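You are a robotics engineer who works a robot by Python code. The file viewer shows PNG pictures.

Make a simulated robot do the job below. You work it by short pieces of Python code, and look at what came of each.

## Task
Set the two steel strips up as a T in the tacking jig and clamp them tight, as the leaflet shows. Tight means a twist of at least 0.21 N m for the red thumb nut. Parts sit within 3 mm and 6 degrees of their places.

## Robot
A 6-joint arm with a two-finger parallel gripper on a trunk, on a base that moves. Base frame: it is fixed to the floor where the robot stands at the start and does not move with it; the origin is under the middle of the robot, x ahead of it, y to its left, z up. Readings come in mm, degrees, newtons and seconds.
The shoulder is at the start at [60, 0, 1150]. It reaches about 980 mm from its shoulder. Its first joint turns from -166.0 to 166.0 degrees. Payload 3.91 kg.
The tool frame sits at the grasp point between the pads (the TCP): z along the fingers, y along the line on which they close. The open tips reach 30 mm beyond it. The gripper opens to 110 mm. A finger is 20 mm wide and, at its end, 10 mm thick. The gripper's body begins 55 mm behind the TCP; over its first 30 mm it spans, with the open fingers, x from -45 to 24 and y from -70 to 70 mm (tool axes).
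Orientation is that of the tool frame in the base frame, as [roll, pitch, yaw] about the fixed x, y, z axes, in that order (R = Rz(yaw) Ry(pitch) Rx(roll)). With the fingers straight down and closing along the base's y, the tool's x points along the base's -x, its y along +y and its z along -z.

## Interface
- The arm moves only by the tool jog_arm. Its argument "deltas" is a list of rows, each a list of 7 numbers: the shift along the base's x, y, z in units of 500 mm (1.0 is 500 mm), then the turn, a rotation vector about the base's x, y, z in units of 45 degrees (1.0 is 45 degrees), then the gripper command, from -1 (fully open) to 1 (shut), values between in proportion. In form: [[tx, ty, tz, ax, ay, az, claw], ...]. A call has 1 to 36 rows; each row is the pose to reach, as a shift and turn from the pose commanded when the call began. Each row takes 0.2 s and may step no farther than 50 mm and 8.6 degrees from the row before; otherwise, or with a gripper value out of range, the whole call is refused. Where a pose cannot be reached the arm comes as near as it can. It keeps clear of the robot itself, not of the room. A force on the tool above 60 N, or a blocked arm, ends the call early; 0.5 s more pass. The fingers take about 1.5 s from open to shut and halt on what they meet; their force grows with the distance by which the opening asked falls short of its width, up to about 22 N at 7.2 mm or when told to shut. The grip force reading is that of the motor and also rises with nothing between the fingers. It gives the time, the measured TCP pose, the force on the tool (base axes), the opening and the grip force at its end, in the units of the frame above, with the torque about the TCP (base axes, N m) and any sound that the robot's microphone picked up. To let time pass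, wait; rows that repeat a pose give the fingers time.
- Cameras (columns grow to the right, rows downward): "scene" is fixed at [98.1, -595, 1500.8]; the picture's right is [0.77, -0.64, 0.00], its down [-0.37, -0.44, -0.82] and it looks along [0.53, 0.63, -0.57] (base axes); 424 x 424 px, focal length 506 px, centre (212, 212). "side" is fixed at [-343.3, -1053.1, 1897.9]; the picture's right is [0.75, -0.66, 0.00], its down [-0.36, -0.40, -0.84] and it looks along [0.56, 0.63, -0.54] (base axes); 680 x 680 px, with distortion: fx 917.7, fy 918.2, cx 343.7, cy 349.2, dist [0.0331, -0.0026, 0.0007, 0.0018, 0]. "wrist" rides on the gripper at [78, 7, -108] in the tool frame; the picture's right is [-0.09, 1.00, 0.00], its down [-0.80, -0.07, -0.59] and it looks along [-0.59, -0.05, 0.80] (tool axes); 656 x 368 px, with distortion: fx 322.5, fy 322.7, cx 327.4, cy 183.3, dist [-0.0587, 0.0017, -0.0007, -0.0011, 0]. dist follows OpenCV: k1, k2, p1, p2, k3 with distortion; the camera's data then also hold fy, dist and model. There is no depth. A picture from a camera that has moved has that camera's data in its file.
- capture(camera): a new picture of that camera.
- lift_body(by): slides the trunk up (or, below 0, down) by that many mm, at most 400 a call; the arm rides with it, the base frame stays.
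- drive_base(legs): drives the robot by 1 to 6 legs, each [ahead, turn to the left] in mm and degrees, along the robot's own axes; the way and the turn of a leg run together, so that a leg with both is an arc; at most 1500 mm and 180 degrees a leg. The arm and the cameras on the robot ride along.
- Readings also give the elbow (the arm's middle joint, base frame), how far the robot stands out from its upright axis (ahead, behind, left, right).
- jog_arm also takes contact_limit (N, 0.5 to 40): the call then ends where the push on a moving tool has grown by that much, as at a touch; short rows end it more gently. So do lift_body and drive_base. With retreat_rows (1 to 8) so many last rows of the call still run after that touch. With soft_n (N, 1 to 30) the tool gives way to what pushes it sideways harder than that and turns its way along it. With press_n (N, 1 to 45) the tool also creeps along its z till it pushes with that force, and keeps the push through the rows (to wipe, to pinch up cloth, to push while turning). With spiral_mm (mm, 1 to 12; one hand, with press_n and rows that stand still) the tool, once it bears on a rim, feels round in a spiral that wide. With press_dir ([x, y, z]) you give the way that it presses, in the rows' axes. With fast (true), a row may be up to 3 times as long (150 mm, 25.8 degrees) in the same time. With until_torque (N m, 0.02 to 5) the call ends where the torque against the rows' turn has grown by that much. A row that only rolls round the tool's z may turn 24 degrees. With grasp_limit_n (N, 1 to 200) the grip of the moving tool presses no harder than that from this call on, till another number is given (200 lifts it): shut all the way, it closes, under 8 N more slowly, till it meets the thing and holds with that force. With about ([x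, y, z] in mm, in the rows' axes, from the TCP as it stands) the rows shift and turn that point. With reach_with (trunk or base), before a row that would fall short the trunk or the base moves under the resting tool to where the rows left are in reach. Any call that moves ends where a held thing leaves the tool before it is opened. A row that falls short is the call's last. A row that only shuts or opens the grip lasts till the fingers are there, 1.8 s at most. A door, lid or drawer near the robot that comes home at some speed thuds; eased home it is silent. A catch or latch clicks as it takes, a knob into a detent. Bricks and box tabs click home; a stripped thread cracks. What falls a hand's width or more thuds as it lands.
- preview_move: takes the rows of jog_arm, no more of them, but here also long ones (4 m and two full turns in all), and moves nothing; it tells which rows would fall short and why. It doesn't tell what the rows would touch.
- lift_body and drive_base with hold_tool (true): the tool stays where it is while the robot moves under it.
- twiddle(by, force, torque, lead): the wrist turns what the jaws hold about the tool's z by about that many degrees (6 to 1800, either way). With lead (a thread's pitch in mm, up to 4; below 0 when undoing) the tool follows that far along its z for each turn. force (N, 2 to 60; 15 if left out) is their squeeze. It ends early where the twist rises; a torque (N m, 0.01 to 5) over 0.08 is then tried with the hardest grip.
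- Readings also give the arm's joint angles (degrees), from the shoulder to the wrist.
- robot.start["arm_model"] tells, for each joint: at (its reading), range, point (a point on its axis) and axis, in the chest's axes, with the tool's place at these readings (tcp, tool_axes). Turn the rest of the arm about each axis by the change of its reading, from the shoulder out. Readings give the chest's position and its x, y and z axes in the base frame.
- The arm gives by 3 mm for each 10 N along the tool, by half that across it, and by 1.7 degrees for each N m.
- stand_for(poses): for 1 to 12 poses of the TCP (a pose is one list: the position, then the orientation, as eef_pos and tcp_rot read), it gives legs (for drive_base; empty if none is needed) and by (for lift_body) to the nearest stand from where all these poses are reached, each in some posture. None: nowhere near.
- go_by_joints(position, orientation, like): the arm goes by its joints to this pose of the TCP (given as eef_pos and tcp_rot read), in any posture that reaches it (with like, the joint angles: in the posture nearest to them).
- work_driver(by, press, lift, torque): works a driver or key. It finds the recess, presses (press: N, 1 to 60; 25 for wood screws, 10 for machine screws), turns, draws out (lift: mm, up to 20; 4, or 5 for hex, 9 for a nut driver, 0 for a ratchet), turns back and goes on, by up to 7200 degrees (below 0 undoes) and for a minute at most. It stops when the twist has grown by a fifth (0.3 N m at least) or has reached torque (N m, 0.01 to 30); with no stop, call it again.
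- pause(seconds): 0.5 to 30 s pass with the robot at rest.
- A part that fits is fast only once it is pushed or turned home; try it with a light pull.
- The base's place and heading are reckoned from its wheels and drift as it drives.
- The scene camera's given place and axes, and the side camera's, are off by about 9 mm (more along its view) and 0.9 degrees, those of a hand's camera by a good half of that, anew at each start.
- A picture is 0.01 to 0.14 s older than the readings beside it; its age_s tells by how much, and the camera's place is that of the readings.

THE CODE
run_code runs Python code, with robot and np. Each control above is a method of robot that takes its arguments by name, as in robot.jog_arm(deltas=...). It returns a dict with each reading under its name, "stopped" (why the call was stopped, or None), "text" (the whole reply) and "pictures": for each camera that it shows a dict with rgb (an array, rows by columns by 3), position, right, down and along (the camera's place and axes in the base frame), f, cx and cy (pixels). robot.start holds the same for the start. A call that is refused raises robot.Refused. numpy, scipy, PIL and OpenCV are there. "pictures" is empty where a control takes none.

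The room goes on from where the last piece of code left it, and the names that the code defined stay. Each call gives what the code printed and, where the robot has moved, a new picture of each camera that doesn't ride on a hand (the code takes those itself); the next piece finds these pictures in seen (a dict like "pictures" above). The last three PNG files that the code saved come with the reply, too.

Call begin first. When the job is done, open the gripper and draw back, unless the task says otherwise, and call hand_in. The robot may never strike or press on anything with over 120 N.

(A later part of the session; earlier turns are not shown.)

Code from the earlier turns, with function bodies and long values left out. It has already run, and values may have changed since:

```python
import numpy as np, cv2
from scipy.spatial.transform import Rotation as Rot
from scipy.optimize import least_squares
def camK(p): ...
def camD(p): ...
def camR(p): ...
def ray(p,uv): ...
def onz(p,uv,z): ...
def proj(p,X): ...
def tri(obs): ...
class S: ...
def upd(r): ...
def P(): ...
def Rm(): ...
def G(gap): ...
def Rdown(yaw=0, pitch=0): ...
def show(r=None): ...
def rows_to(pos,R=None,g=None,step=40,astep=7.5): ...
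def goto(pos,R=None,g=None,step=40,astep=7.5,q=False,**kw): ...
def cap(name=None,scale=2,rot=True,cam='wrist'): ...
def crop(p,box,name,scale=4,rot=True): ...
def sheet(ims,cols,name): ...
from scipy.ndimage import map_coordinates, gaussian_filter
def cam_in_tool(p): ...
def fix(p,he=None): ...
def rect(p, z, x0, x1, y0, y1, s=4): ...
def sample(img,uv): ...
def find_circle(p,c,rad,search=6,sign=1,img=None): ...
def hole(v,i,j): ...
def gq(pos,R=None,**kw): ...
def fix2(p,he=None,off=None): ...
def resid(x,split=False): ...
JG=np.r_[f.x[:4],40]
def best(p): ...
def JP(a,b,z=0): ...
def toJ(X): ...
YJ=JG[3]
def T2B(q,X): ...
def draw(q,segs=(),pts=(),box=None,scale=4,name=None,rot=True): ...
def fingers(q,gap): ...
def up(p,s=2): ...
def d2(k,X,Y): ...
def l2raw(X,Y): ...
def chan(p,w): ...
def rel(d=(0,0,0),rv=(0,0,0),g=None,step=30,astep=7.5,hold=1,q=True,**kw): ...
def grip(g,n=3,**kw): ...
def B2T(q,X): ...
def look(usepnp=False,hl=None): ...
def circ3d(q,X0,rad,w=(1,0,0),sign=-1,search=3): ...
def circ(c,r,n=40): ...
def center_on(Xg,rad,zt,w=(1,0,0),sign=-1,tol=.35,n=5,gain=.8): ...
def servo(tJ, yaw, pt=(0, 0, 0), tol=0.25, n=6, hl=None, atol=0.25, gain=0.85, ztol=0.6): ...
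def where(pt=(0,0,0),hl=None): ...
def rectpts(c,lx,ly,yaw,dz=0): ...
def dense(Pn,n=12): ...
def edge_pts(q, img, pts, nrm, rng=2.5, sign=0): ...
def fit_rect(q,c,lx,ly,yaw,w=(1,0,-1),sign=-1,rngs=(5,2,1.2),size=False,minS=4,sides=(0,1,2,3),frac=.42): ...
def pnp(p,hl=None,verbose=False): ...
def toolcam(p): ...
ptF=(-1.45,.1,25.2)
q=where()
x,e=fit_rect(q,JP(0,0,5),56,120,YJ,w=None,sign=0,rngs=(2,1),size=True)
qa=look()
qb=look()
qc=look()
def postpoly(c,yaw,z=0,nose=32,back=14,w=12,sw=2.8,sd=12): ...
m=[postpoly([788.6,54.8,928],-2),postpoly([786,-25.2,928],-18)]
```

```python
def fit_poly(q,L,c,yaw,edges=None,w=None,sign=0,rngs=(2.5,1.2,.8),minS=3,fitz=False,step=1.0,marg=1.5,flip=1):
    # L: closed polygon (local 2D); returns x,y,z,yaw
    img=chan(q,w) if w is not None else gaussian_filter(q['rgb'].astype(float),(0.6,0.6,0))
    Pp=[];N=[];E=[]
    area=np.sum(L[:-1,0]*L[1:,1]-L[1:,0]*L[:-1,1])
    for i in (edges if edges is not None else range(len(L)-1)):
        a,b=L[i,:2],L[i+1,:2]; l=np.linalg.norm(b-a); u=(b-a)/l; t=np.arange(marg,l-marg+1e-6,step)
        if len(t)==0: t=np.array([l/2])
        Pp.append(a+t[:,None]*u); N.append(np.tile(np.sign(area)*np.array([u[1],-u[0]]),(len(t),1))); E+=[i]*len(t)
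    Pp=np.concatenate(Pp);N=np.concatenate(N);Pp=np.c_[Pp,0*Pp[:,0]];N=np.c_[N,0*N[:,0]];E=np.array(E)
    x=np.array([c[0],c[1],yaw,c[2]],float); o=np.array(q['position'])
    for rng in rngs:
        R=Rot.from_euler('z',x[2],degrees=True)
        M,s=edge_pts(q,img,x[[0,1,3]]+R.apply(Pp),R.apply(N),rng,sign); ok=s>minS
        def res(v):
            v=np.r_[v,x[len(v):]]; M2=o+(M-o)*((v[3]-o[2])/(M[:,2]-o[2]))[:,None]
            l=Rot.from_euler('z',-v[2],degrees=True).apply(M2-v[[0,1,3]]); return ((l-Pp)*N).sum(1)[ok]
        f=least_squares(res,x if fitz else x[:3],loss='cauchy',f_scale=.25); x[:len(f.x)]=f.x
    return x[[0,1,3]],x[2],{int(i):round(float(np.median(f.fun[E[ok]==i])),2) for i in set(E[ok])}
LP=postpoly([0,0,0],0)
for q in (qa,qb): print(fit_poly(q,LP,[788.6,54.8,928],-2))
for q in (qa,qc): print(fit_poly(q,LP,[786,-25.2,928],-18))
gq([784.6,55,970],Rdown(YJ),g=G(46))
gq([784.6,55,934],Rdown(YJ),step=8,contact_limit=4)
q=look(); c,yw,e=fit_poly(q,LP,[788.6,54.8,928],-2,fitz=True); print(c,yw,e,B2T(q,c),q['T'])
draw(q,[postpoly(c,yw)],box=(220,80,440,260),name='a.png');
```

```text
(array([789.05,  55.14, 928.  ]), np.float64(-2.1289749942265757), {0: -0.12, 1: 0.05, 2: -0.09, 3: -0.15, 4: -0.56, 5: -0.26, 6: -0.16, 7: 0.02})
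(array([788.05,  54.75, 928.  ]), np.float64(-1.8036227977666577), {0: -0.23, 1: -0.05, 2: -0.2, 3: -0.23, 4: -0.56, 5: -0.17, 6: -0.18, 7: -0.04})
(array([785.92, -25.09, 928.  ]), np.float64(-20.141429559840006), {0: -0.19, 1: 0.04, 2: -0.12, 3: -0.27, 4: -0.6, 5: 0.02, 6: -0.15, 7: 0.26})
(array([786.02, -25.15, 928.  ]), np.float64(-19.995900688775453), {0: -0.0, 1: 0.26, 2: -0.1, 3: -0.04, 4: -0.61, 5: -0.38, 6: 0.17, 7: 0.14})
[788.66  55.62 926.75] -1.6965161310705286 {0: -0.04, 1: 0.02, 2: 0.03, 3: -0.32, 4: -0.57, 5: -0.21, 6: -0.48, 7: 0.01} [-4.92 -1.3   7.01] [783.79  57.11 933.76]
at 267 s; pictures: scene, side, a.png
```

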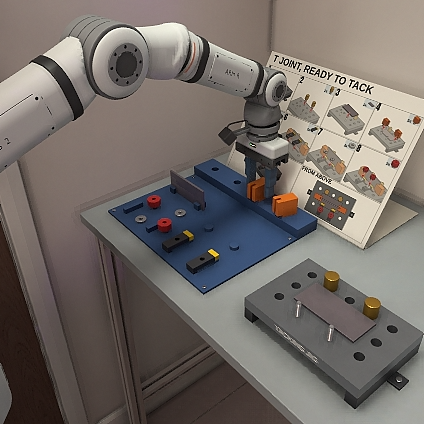

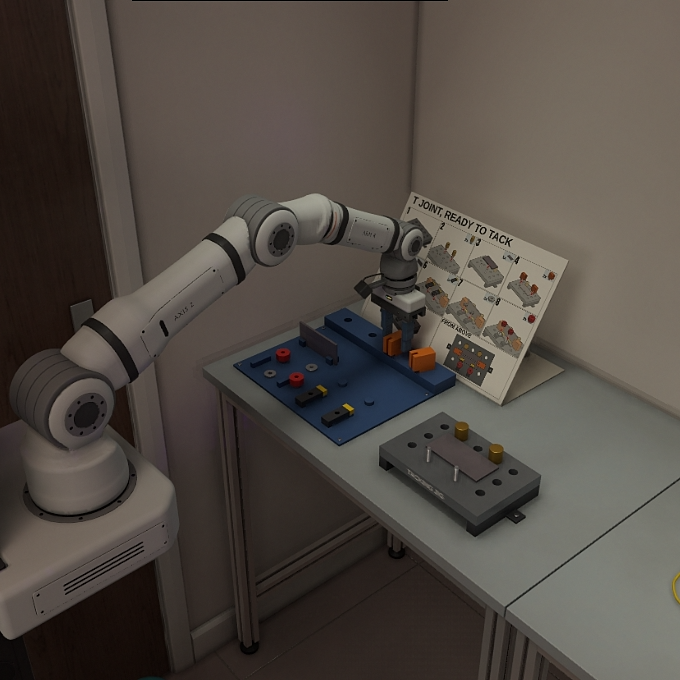

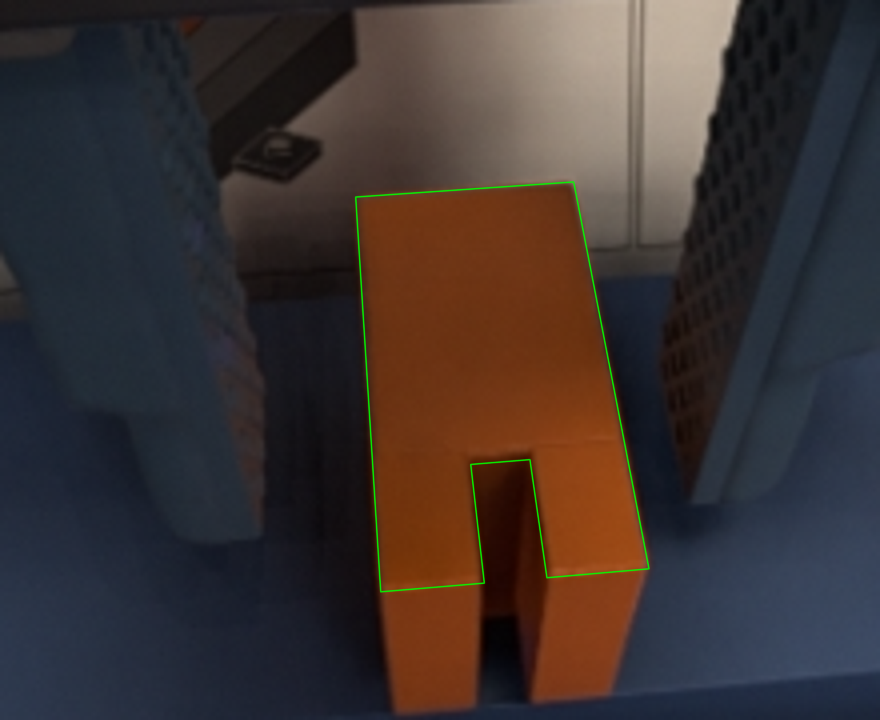

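```python
LP=postpoly([0,0,0],0,nose=31.9,back=13.9,sw=3.1,sd=12.5)
def center_post(c,yw,xo=-4,zt=6,n=5):
    for i in range(n):
        q=look(); c2,yw,e=fit_poly(q,LP,[c[0],c[1],927.7],yw); t=B2T(q,c2)
        ty=np.degrees(np.arctan2(-q['Rt'][1,0],-q['Rt'][0,0])); print('  in tool',t,'yaw diff',round(yw-ty,2))
        if abs(t[1])<.35 and abs(t[0]-xo)<1.2 and abs(yw-ty)<.7: break
        rel(q['Rt']@(t-[xo,0,zt])*.8,[0,0,(yw-ty) if abs(yw-ty)>.5 else 0],hold=2)
    return q,c2,yw
q,c,yw=center_post(c,yw)
grip(1.0)
q=look(); t=B2T(q,c); print(fit_poly(toolcam(q),LP,t,180))
rel([0,0,10],step=2,q=False); rel([0,0,35],step=6,q=False)
q=look(); tc=toolcam(q); cT,yT,e=fit_poly(tc,LP,t,180); print(cT,yT,e)
draw(tc,[postpoly(cT,yT)],box=(220,20,440,260),name='a.png');
```

```text
in tool [-4.29 -1.22  6.06] yaw diff 0.34
  in tool [-3.11 -0.57  5.49] yaw diff 0.32
  in tool [-3.9   0.08  6.79] yaw diff 0.16
t 270.3 pos [783.8, 56.0, 934.5] rot [-179.8, 0.0, 178.0] F [-0.2, -1.2, 0.3] T [0.01, 0.02, 0.0] gap 23.5 gf 21.8 stop None
    ['mean force: [-0.16, -0.14, 0.32]']
(array([-4.23,  0.07,  7.57]), np.float64(179.8153119492508), {0: -0.01, 1: 0.01, 2: -0.57, 3: 0.1, 4: -0.06, 5: -0.0, 6: 0.1, 7: -0.03})
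t 271.7 pos [785.7, 54.1, 944.9] rot [-179.8, -0.1, 178.0] F [-0.5, -0.5, -0.6] T [0.01, -0.01, -0.03] gap 23.5 gf 22.3 stop None
    ["joints allow a turn about the tool's z of: [160.0, -170.0]"]
t 273.4 pos [784.7, 56.3, 980.7] rot [-179.8, -0.1, 178.0] F [0.5, -0.3, -1.5] T [-0.02, -0.02, -0.05] gap 23.5 gf 21.9 stop None
    ["joints allow a turn about the tool's z of: [160.0, -170.0]"]
[-4.28 -0.03  7.57] 180.0544160533627 {0: -0.03, 1: -0.01, 2: -0.46, 3: 0.09, 4: -0.02, 5: -0.02, 6: 0.04, 7: -0.05}
at 273 s; pictures: scene, side, a.png
```

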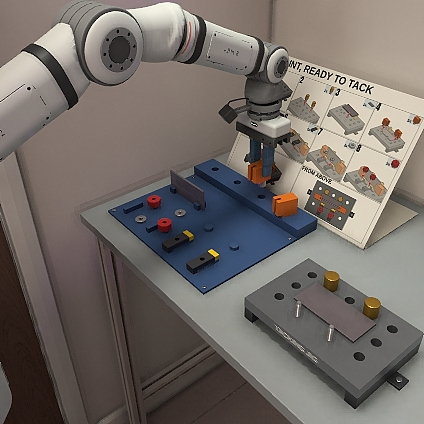

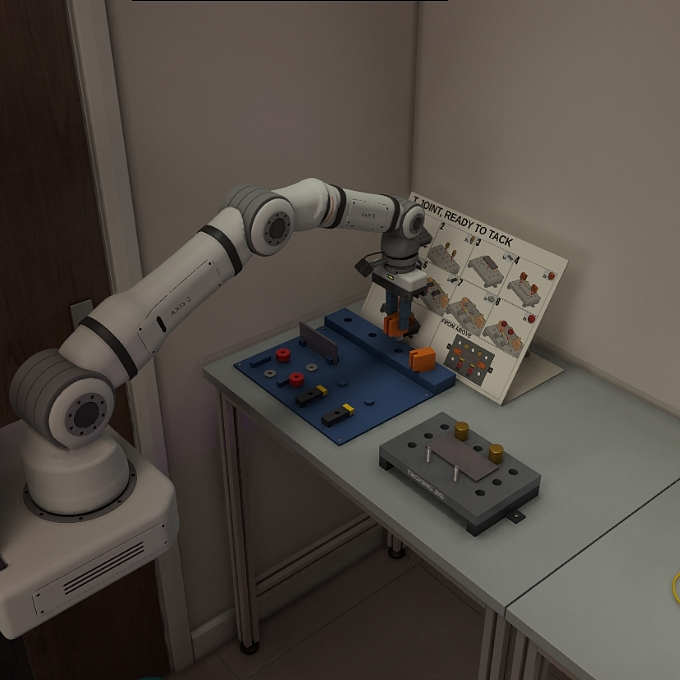

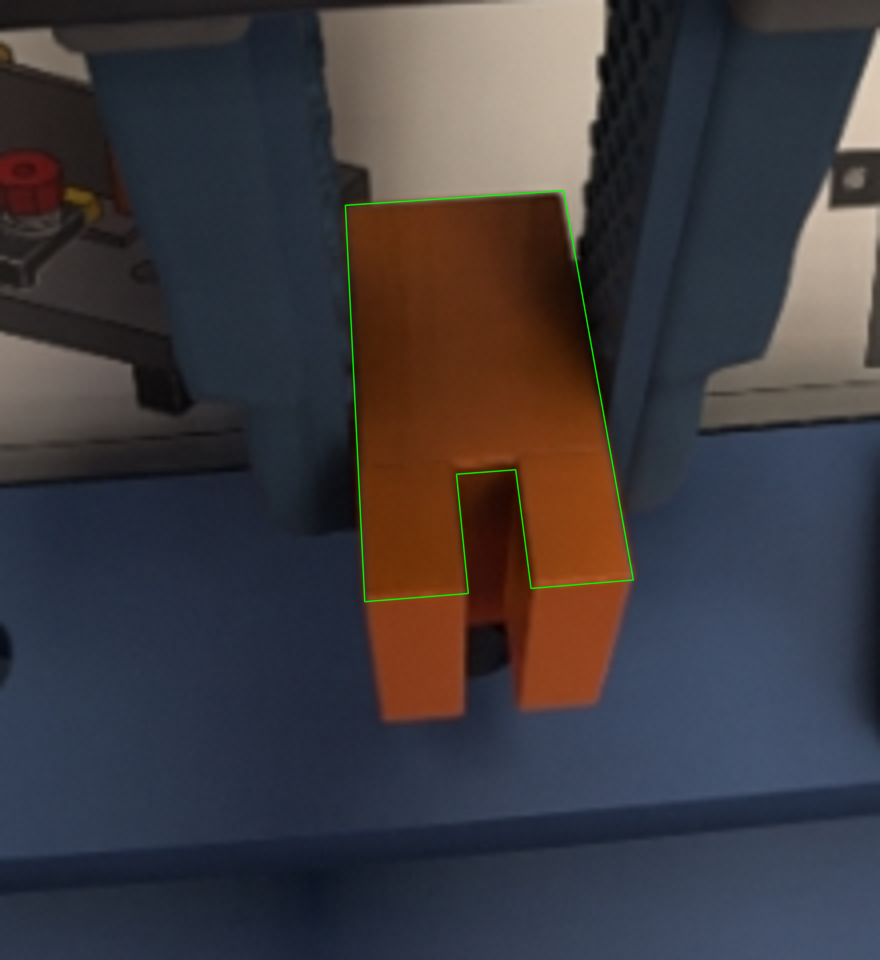

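```python
ptP=(-4.1,0,7.0)
rel([-50,0,55])
gq(JP(0,76,125),Rdown(YJ+90),step=30)
gq(JP(0,76,80),Rdown(YJ+90),step=10,contact_limit=4)
q=servo((0,80,64),90,pt=ptP,tol=.4,atol=.35); print(q.get('used'))
draw(q,[circ(JP(0,80),8),dense(rectpts(JP(0,0,5),56,120,YJ))],box=(130,0,530,260),scale=3,name='a.png');
```

```text
at [-0.45 78.2  72.77] rot err [-0.1  -0.13 -0.02] n 3
  at [ 0.   80.52 65.02] rot err [-0.13 -0.16 -0.03] n 3
  at [ 1.11 79.77 64.2 ] rot err [-0.15 -0.17  0.  ] n 3
  at [ 0.03 79.58 63.36] rot err [-0.08 -0.16 -0.04] n 2
  at [-0.48 80.2  63.54] rot err [-0.1  -0.11 -0.01] n 3
  at [-0.52 80.17 63.5 ] rot err [-0.1  -0.11 -0.01] n 3
[[ 40.    80.     0.  ]
 [-40.    80.     0.  ]
 [-48.    32.    28.05]]
at 285 s; pictures: scene, side, a.png
```

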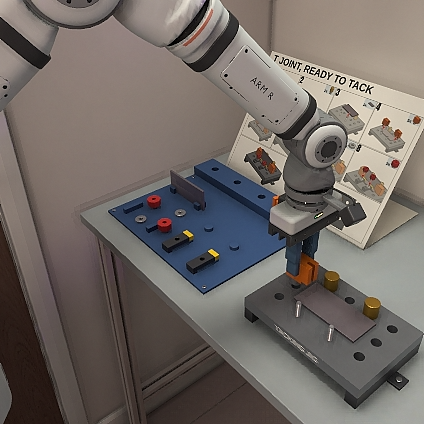

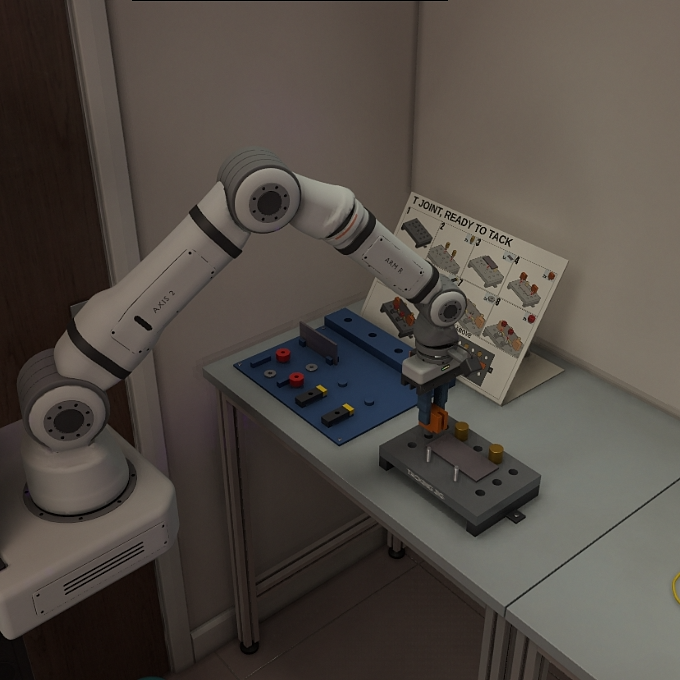

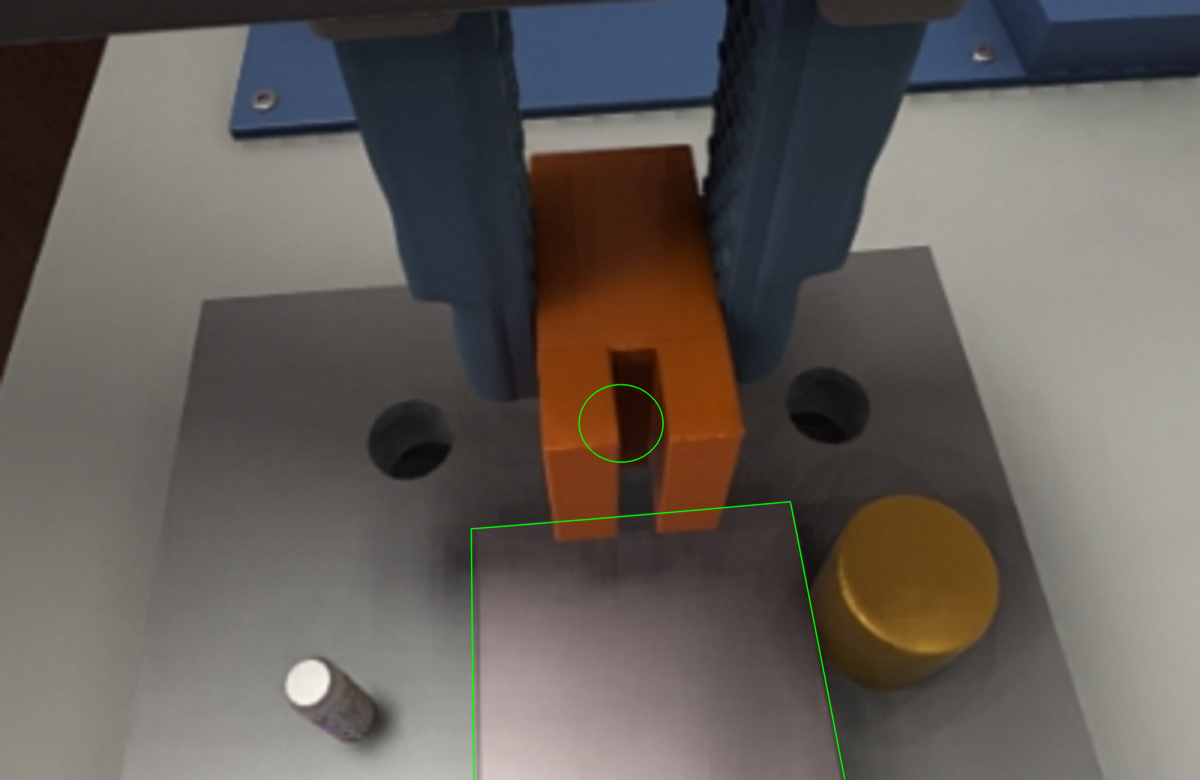

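```python
rel([0,0,-27],step=1,contact_limit=6,q=False); q=where(ptP)
print(fit_poly(toolcam(q),LP,cT,180))
draw(q,[postpoly(JP(0,80,40),YJ+90),dense(rectpts(JP(0,0,5),56,120,YJ))],box=(130,0,530,260),scale=3,name='a.png');
```

```text
t 291.1 pos [615.8, -199.9, 952.2] rot [-179.9, -0.1, -91.9] F [-1.3, 0.1, 2.6] T [0.08, 0.02, 0.0] gap 23.5 gf 22.0 stop None
    ["joints allow a turn about the tool's z of: [280.0, -60.0]"]
  J [-0.2  79.75 39.73] n 2 rot [  0.14  -0.04 -90.02]
(array([-4.21,  0.12,  7.57]), np.float64(179.97766870022727), {0: 0.04, 1: 0.02, 2: 0.05, 3: 0.1, 4: -0.07, 5: 0.08, 6: 0.18, 7: 0.05})
at 291 s; pictures: scene, side, a.png
```

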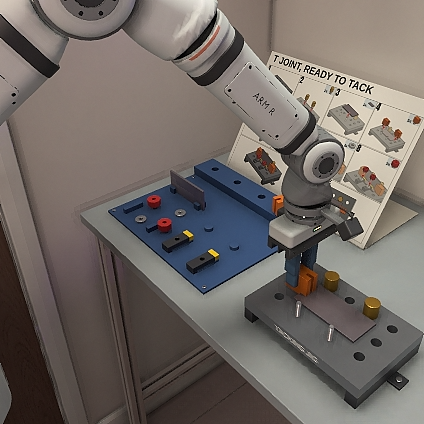

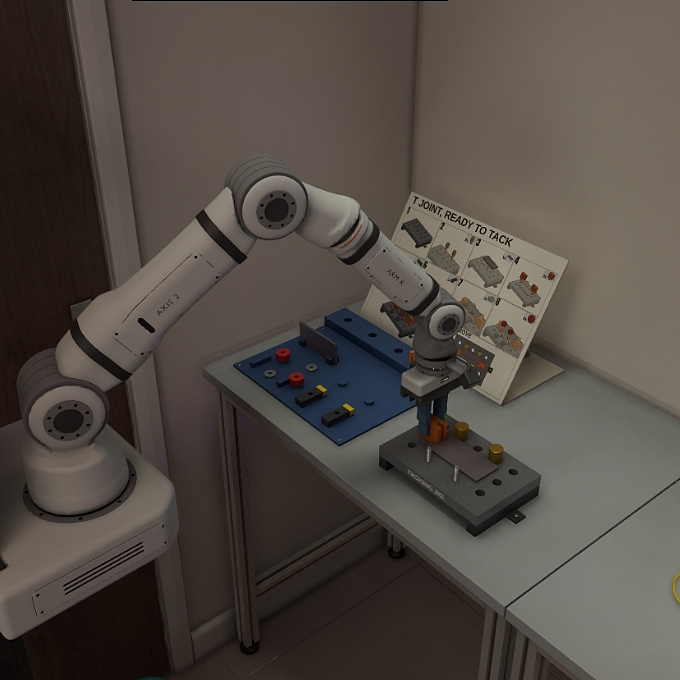

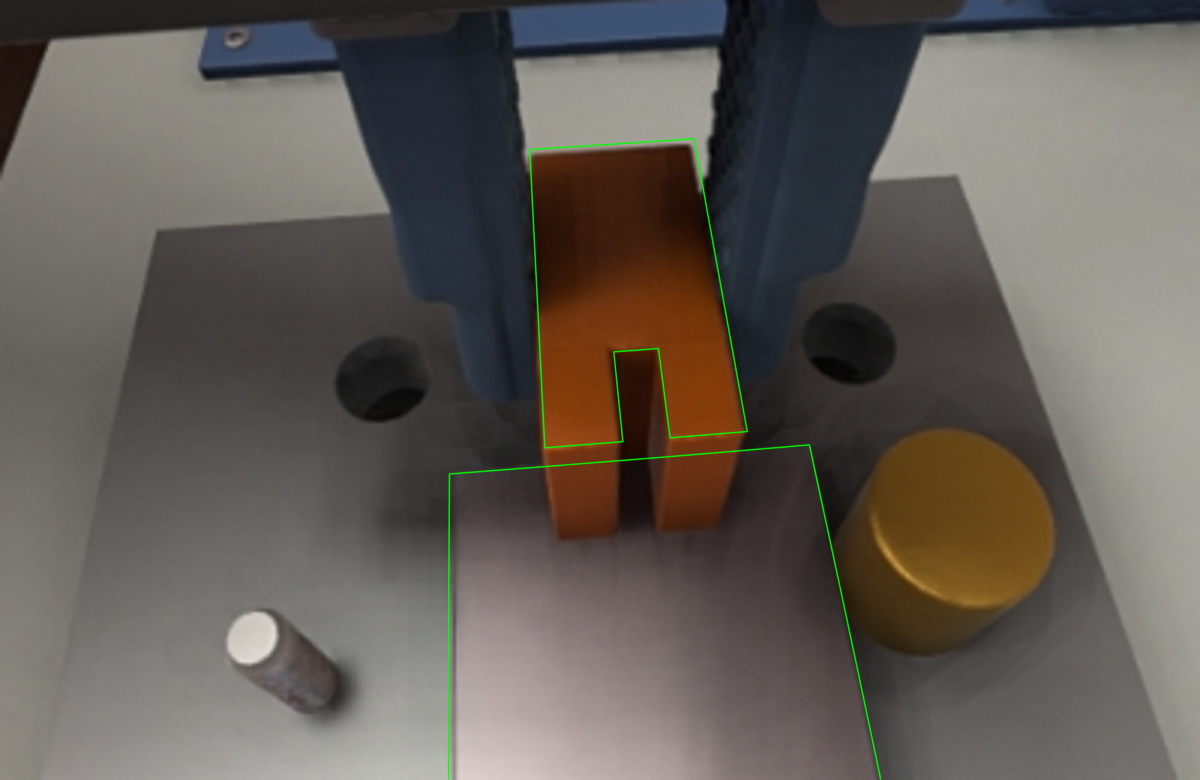

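```python
rel([0,0,-2],step=.5,contact_limit=8,q=False); q=where(ptP)
grip(G(44)); rel([0,0,30],step=5,contact_limit=5); rel([0,0,50],step=15)
q=look(True); c,yw,e=fit_poly(q,LP,JP(0,80,39.8),YJ+90); print(toJ(c),yw-YJ,e)
gq([720,-80,1035],Rdown(0),g=G(46))
gq([782.2,-23.8,975],Rdown(-20))
q=look(); c,yw,e=fit_poly(q,LP,[786,-25.1,927.7],-20); print(c,yw,e,B2T(q,c))
assert abs(yw+20)<3 and np.linalg.norm(c[:2]-[786,-25.1])<2.5
gq([782.2,-23.8,934],Rdown(-20),step=8,contact_limit=4)
q,c,yw=center_post(c,yw)
draw(q,[postpoly(c,yw)],box=(220,80,440,260),name='a.png');
```

```text
t 292.3 pos [615.8, -199.9, 952.1] rot [-179.9, -0.1, -91.9] F [-0.8, -1.1, 6.7] T [0.13, 0.07, 0.0] gap 23.5 gf 22.2 stop None
    ["joints allow a turn about the tool's z of: [280.0, -60.0]"]
  J [-0.2  79.73 39.74] n 2 rot [  0.14  -0.06 -90.04]
t 294.8 pos [616.8, -200.1, 952.3] rot [-180.0, -0.2, -91.9] F [0.3, 0.2, 0.5] T [0.0, 0.03, 0.01] gap 43.4 gf 0.0 stop None
    ['mean force: [0.18, -0.14, 0.04]']
[ 0.07 79.57 39.8 ] 90.13808684594466 {0: -0.13, 1: -0.06, 2: -0.04, 3: 0.16, 4: -0.23, 5: 0.13, 6: -0.1, 7: -0.06}
[786.07 -25.09 927.7 ] -19.907661226705137 {0: -0.07, 1: -0.04, 2: 0.01, 3: -0.06, 4: -0.11, 5: 0.11, 6: -0.14, 7: 0.01} [-3.58  0.44 46.02]
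  in tool [-2.44 -1.67  6.56] yaw diff 0.35
  in tool [-3.79 -0.36  5.92] yaw diff 0.25
  in tool [-3.8  -0.34  5.81] yaw diff 0.25
at 307 s; pictures: scene, side, a.png
```

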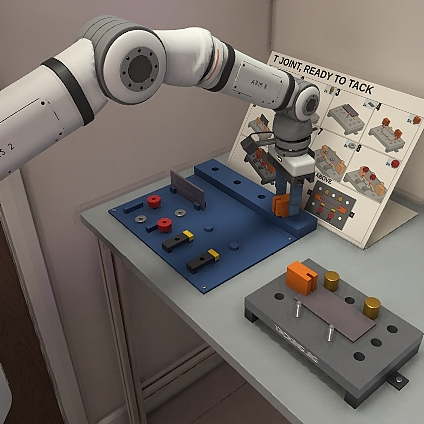

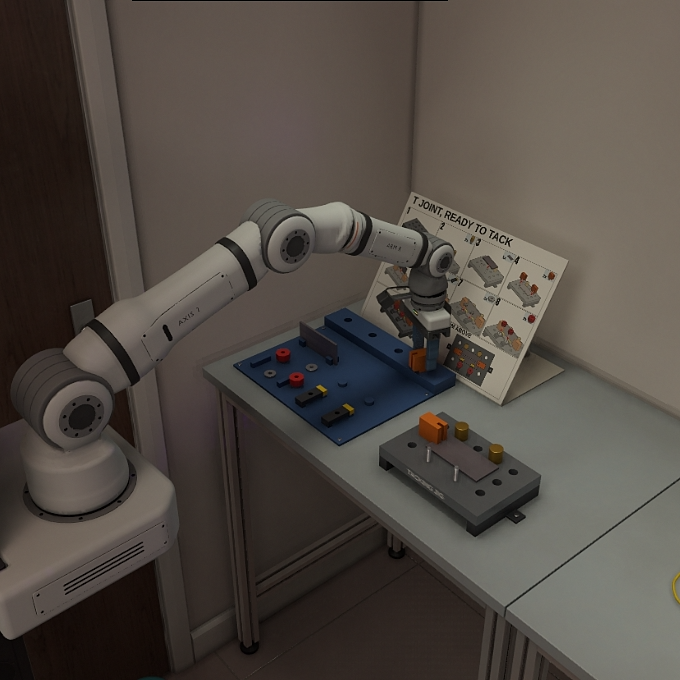

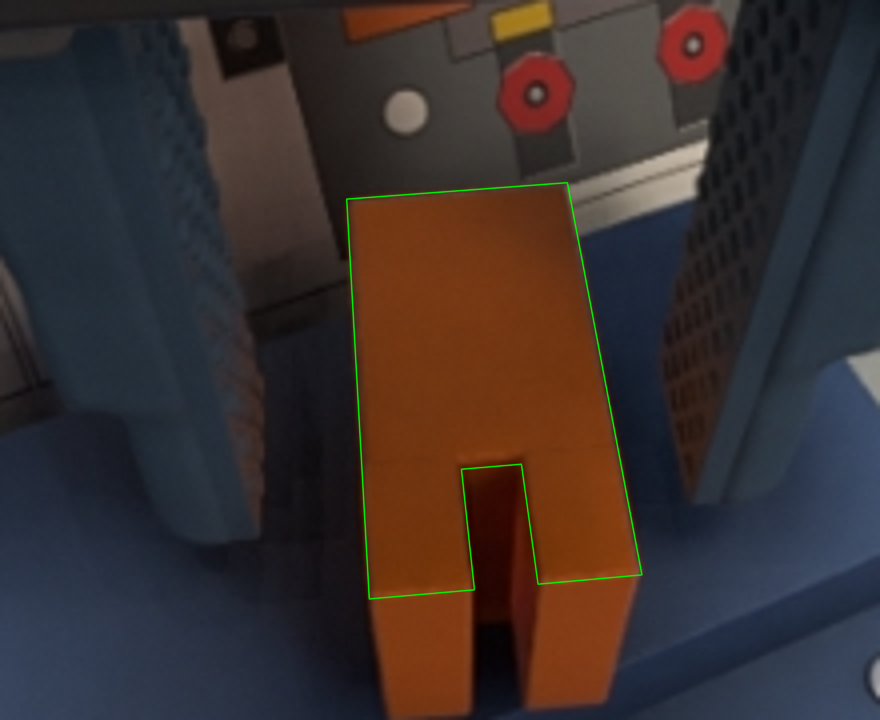

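```python
grip(1.0)
rel([0,0,10],step=2); rel([0,0,35],step=6,q=False)
q=look(); tc=toolcam(q); cT,yT,e=fit_poly(tc,LP,[-4,0,6.6],180); print(cT,yT,e)
ptP=(cT[0],cT[1],6.6)
rel([-40,0,65])
gq(JP(0,-76,140),Rdown(YJ-90),step=30)
gq(JP(0,-76,80),Rdown(YJ-90),step=10,contact_limit=4)
q=servo((0,-80,63),-90,pt=ptP,tol=.45,atol=.35); print(q.get('used'))
draw(q,[circ(JP(0,-80),8),dense(rectpts(JP(0,0,5),56,120,YJ))],box=(130,0,530,260),scale=3,name='a.png');
```

```text
t 308.6 pos [780.7, -24.3, 933.4] rot [179.8, 0.1, 159.9] F [0.3, -0.3, 0.0] T [-0.02, 0.04, 0.0] gap 23.4 gf 21.9 stop None
    ['mean force: [-0.7, 0.16, 1.01]']
t 311.6 pos [782.0, -24.7, 980.1] rot [179.7, 0.3, 159.9] F [-0.1, -0.2, -1.5] T [-0.03, -0.01, -0.01] gap 23.4 gf 21.5 stop None
    ["joints allow a turn about the tool's z of: [150.0, -190.0]"]
[-4.93  0.06  6.6 ] 179.75954972014227 {0: -0.06, 1: 0.01, 2: -0.37, 3: 0.03, 4: 0.13, 5: -0.02, 6: -0.33, 7: -0.0}
  at [  0.22 -80.49  73.85] rot err [-0.1   0.24 -0.17] n 3
  at [ -0.99 -79.43  62.33] rot err [-0.12  0.2  -0.15] n 3
  at [  0.21 -80.25  63.5 ] rot err [-0.1   0.21 -0.15] n 3
[[ 40.   -80.     0.  ]
 [-40.   -80.     0.  ]
 [-48.   -32.    28.05]]
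at 321 s; pictures: scene, side, a.png
```

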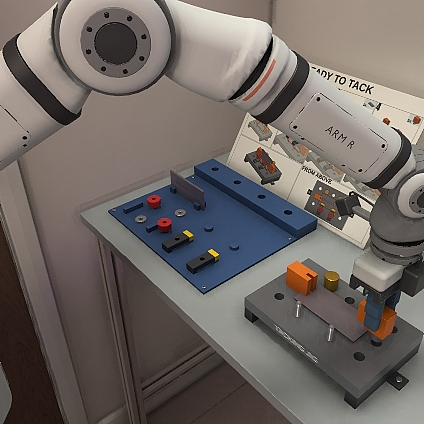

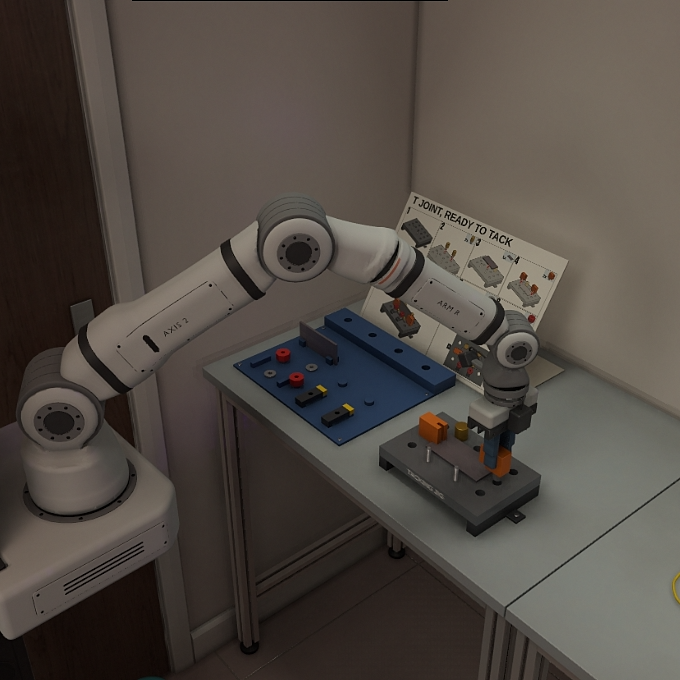

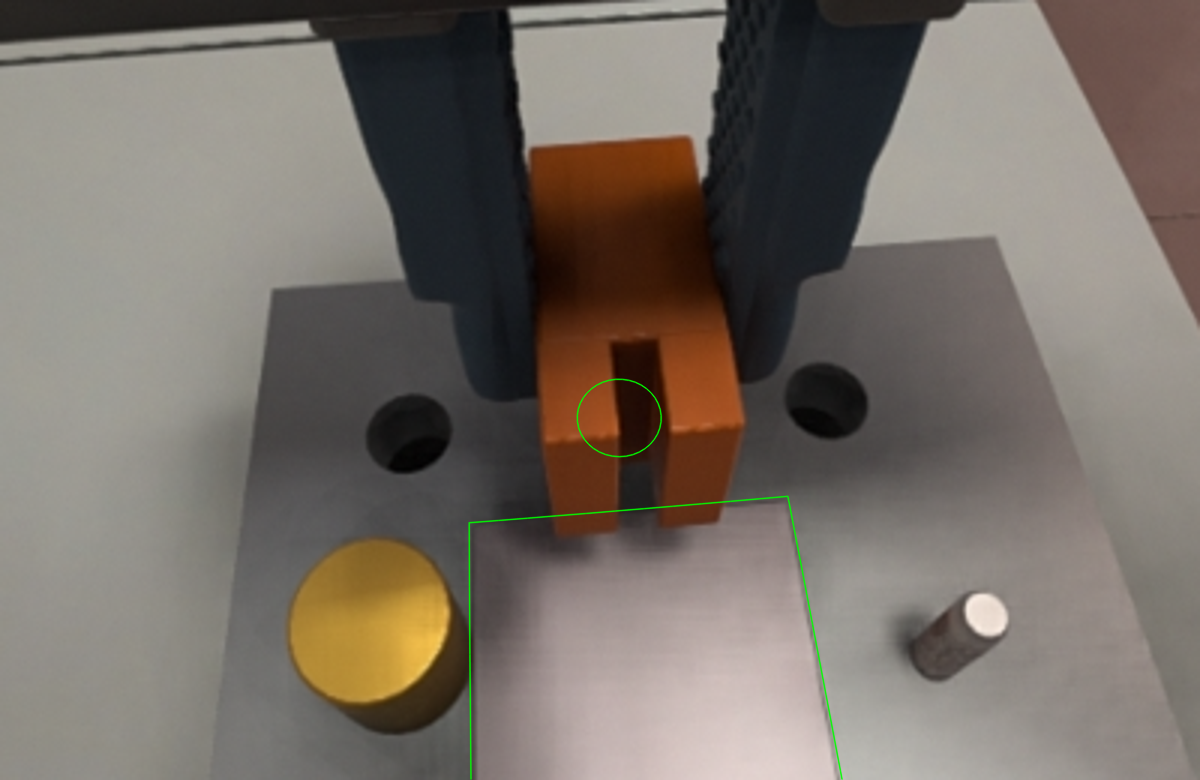

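```python
rel([0,0,-27],step=1,contact_limit=6,q=False); q=where(ptP)
print(fit_poly(toolcam(q),LP,cT,180))
draw(q,[postpoly(JP(0,-80,40),YJ-90),dense(rectpts(JP(0,0,5),56,120,YJ))],box=(130,0,530,260),scale=3,name='a.png');
```

```text
t 326.9 pos [611.3, -350.4, 949.7] rot [179.7, 0.2, 88.3] F [-1.2, 0.3, 4.0] T [-0.08, 0.11, -0.01] gap 23.4 gf 21.7 stop None
    ["joints allow a turn about the tool's z of: [110.0, -230.0]"]
  J [ -0.4  -80.33  38.7 ] n 3 rot [-0.07 -0.26 89.84]
(array([-4.91,  0.04,  6.6 ]), np.float64(179.7746335122666), {0: -0.0, 1: 0.1, 2: 0.07, 3: 0.05, 4: -0.2, 5: -0.01, 6: 0.07, 7: 0.01})
at 327 s; pictures: scene, side, a.png
```

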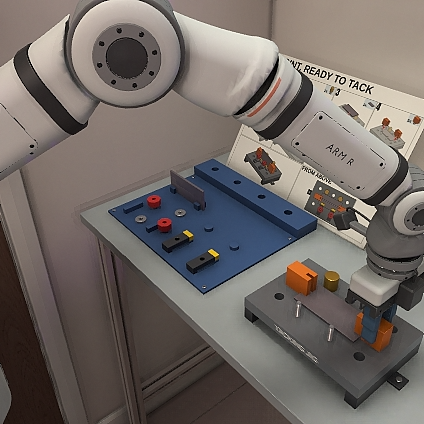

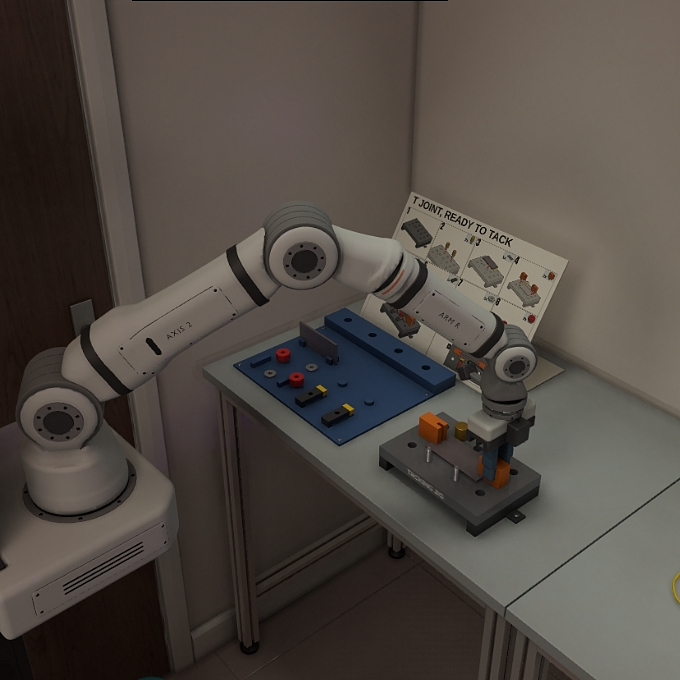

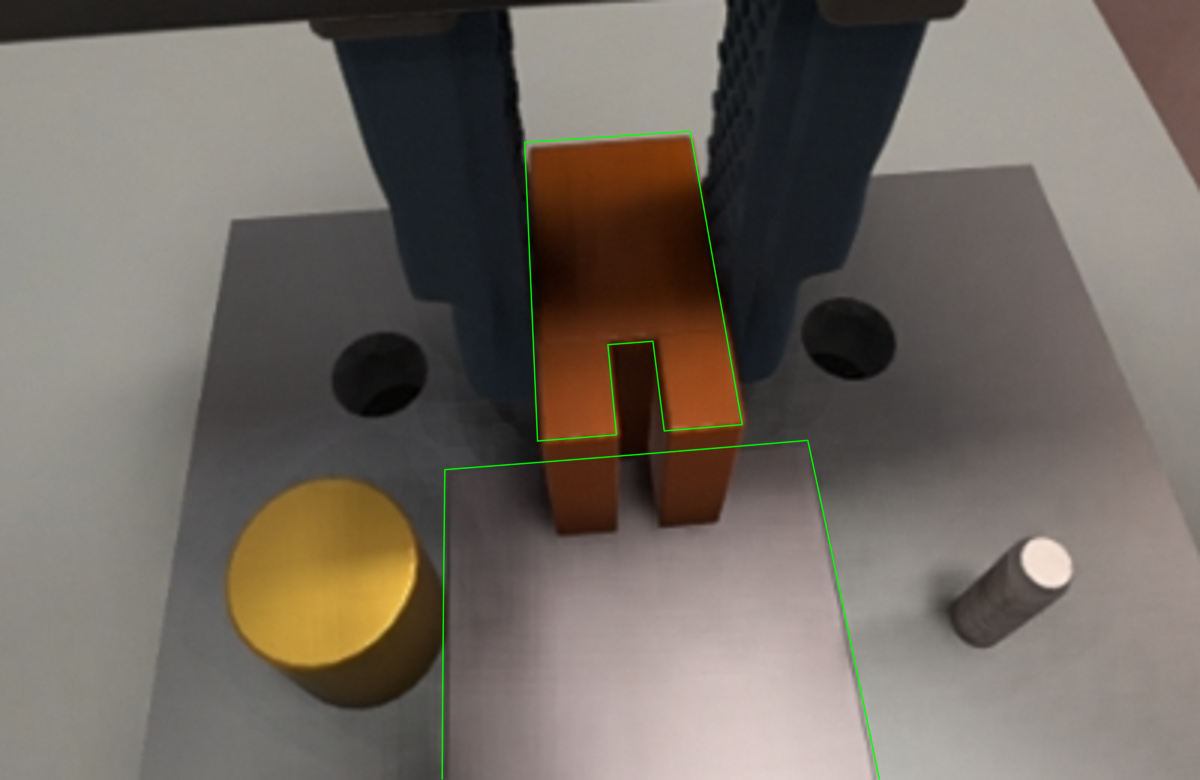

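```python
rel([0,0,-1.5],step=.5,contact_limit=8,q=False)
grip(G(44)); rel([0,0,30],step=5,contact_limit=5); rel([0,0,50],step=15)
holes=[(1,-2),(1,0),(1,2),(-1,-2),(-1,2)]
SV=[]
for pos,yaw,pit in [((0,-50,120),-90,0),((0,0,130),0,-15),((0,50,120),90,0)]:
    gq(JP(*pos),Rdown(YJ+yaw,pit),g=-1); upd(robot.pause(seconds=.5)); q=look(True); SV.append(q); print(q['pnp'][2:])
ims=[]
for q,sgs in zip(SV,[(-1,),(1,-1),(1,)]):
    m=[]
    for sg in sgs:
        c,yw,e=fit_poly(q,LP,JP(0,80*sg,39.5),YJ+90*sg,fitz=True); print(sg,toJ(c),yw-YJ,e); m.append(postpoly(c,yw))
    ims.append(draw(q,m,box=(130,20,530,220),scale=3))
sheet(ims,1,'a.png')
```

```text
t 327.9 pos [611.3, -350.4, 949.7] rot [179.8, 0.2, 88.3] F [-1.5, 0.9, 6.5] T [-0.09, 0.14, -0.05] gap 23.4 gf 22.0 stop None
    ["joints allow a turn about the tool's z of: [110.0, -230.0]"]
t 330.1 pos [611.6, -350.5, 949.5] rot [179.7, 0.1, 88.3] F [0.1, 0.5, 0.2] T [-0.02, 0.0, -0.05] gap 43.6 gf 0.0 stop None
    ['mean force: [-0.29, 0.04, -0.17]']
(3, np.float64(0.0368307887209045))
(7, np.float64(0.07045767880907174))
(3, np.float64(0.02352840422441494))
-1 [ -0.25 -80.54  38.01] -89.72420166605178 {0: -0.01, 1: 0.02, 2: -0.03, 3: 0.08, 4: -0.21, 5: 0.16, 6: 0.04, 7: 0.02}
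1 [ 0.47 80.06 38.1 ] 89.71700542002942 {0: 0.05, 1: -0.06, 2: 0.15, 3: 0.07, 4: -0.23, 5: 0.18, 6: 0.06, 7: -0.01}
-1 [ -0.01 -80.28  38.61] -90.02034182556922 {0: 0.11, 1: -0.03, 2: 0.08, 3: 0.2, 4: -0.08, 5: -0.0, 6: 0.13, 7: -0.07}
1 [ 0.16 79.83 39.15] 89.93340024449027 {0: 0.03, 1: -0.06, 2: 0.16, 3: 0.2, 4: -0.14, 5: 0.16, 6: 0.11, 7: -0.04}
at 343 s; pictures: scene, side, a.png
```

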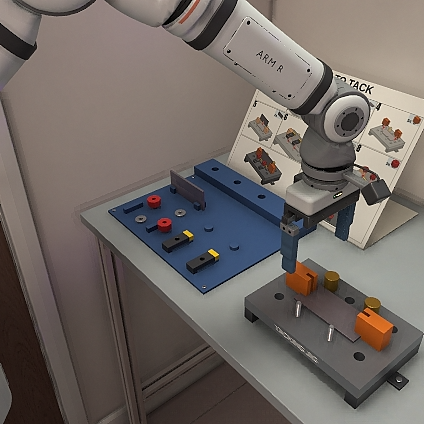

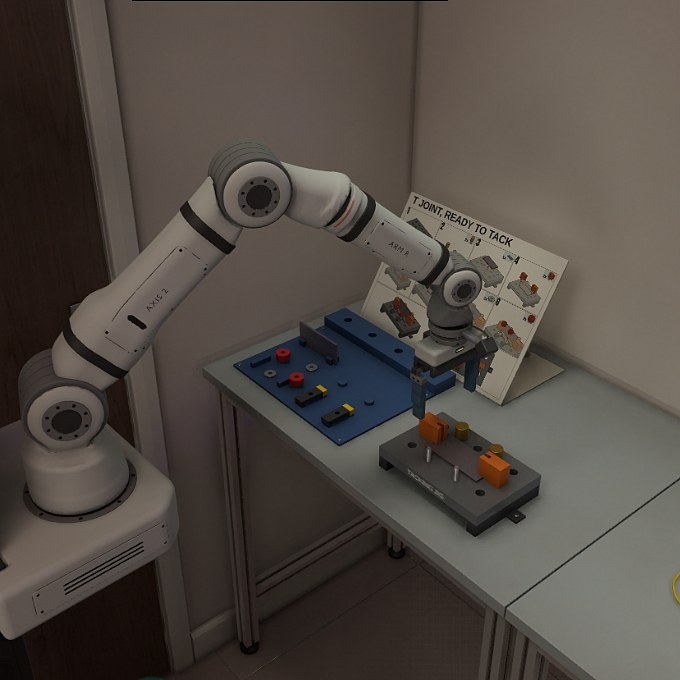

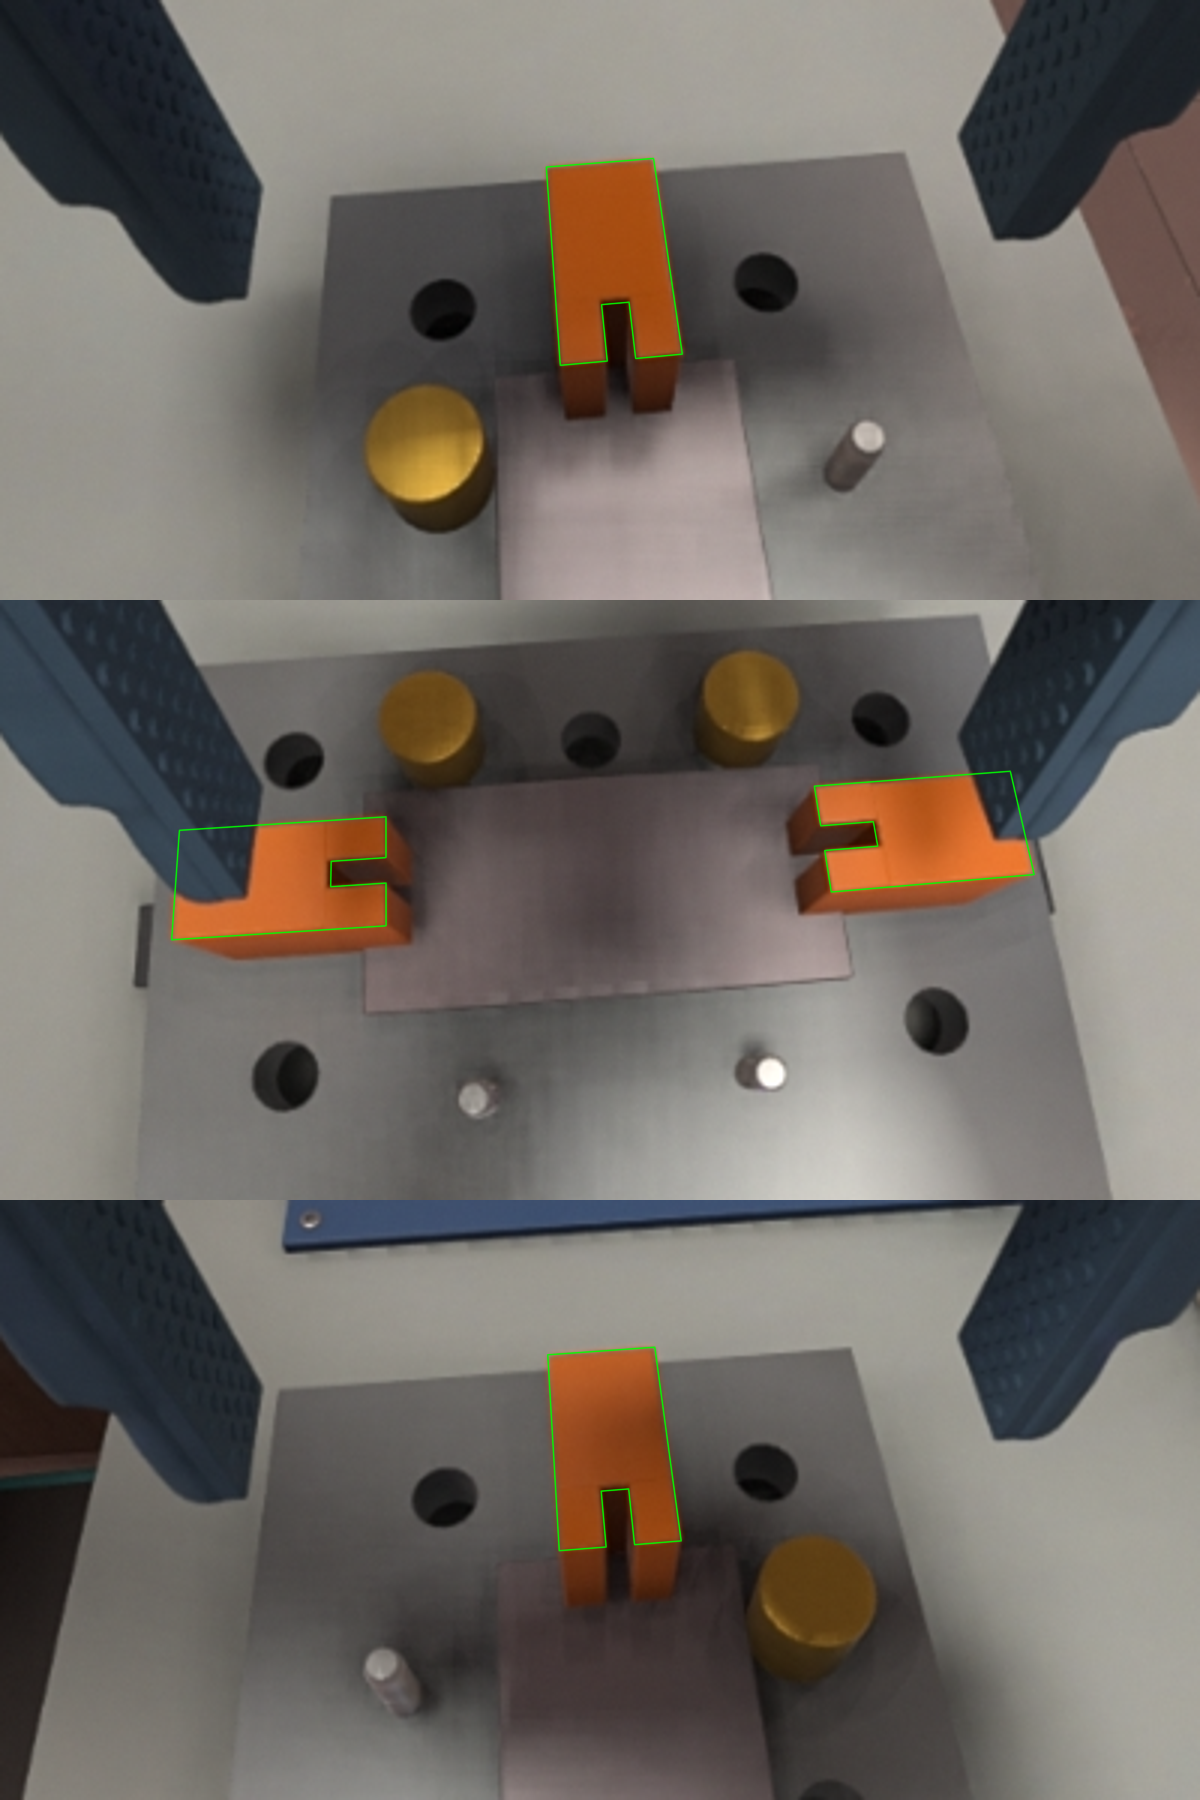

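```python
gq([650,0,1030],Rdown(YJ+45),g=G(60))
gq([660,184,985],Rdown(YJ),g=-1); upd(robot.pause(seconds=.5)); qa=look()
gq([684,170,985],Rdown(YJ+90),g=G(40)); upd(robot.pause(seconds=1)); qb=look()
LU=rectpts([0,0,0],5,120,0)
ims=[]
for q in (qa,qb):
    c,yw,e=fit_poly(q,LU,[684.3,184,916],-2,rngs=(2,1,.8)); print(c,yw,e)
    ims.append(draw(q,[dense(rectpts(c,5,120,yw)),dense(rectpts(c,5,120,yw,-50))],box=(130,0,530,260),scale=3))
sheet(ims,1,'a.png')
```

```text
[682.06 183.05 916.  ] -2.053012198225073 {0: 0.04, 1: -0.05, 2: 0.04, 3: -0.03}
[682.39 182.76 916.  ] -1.9398863089317369 {0: 0.01, 1: -0.12, 2: 0.03, 3: -0.51}
at 353 s; pictures: scene, side, a.png
```

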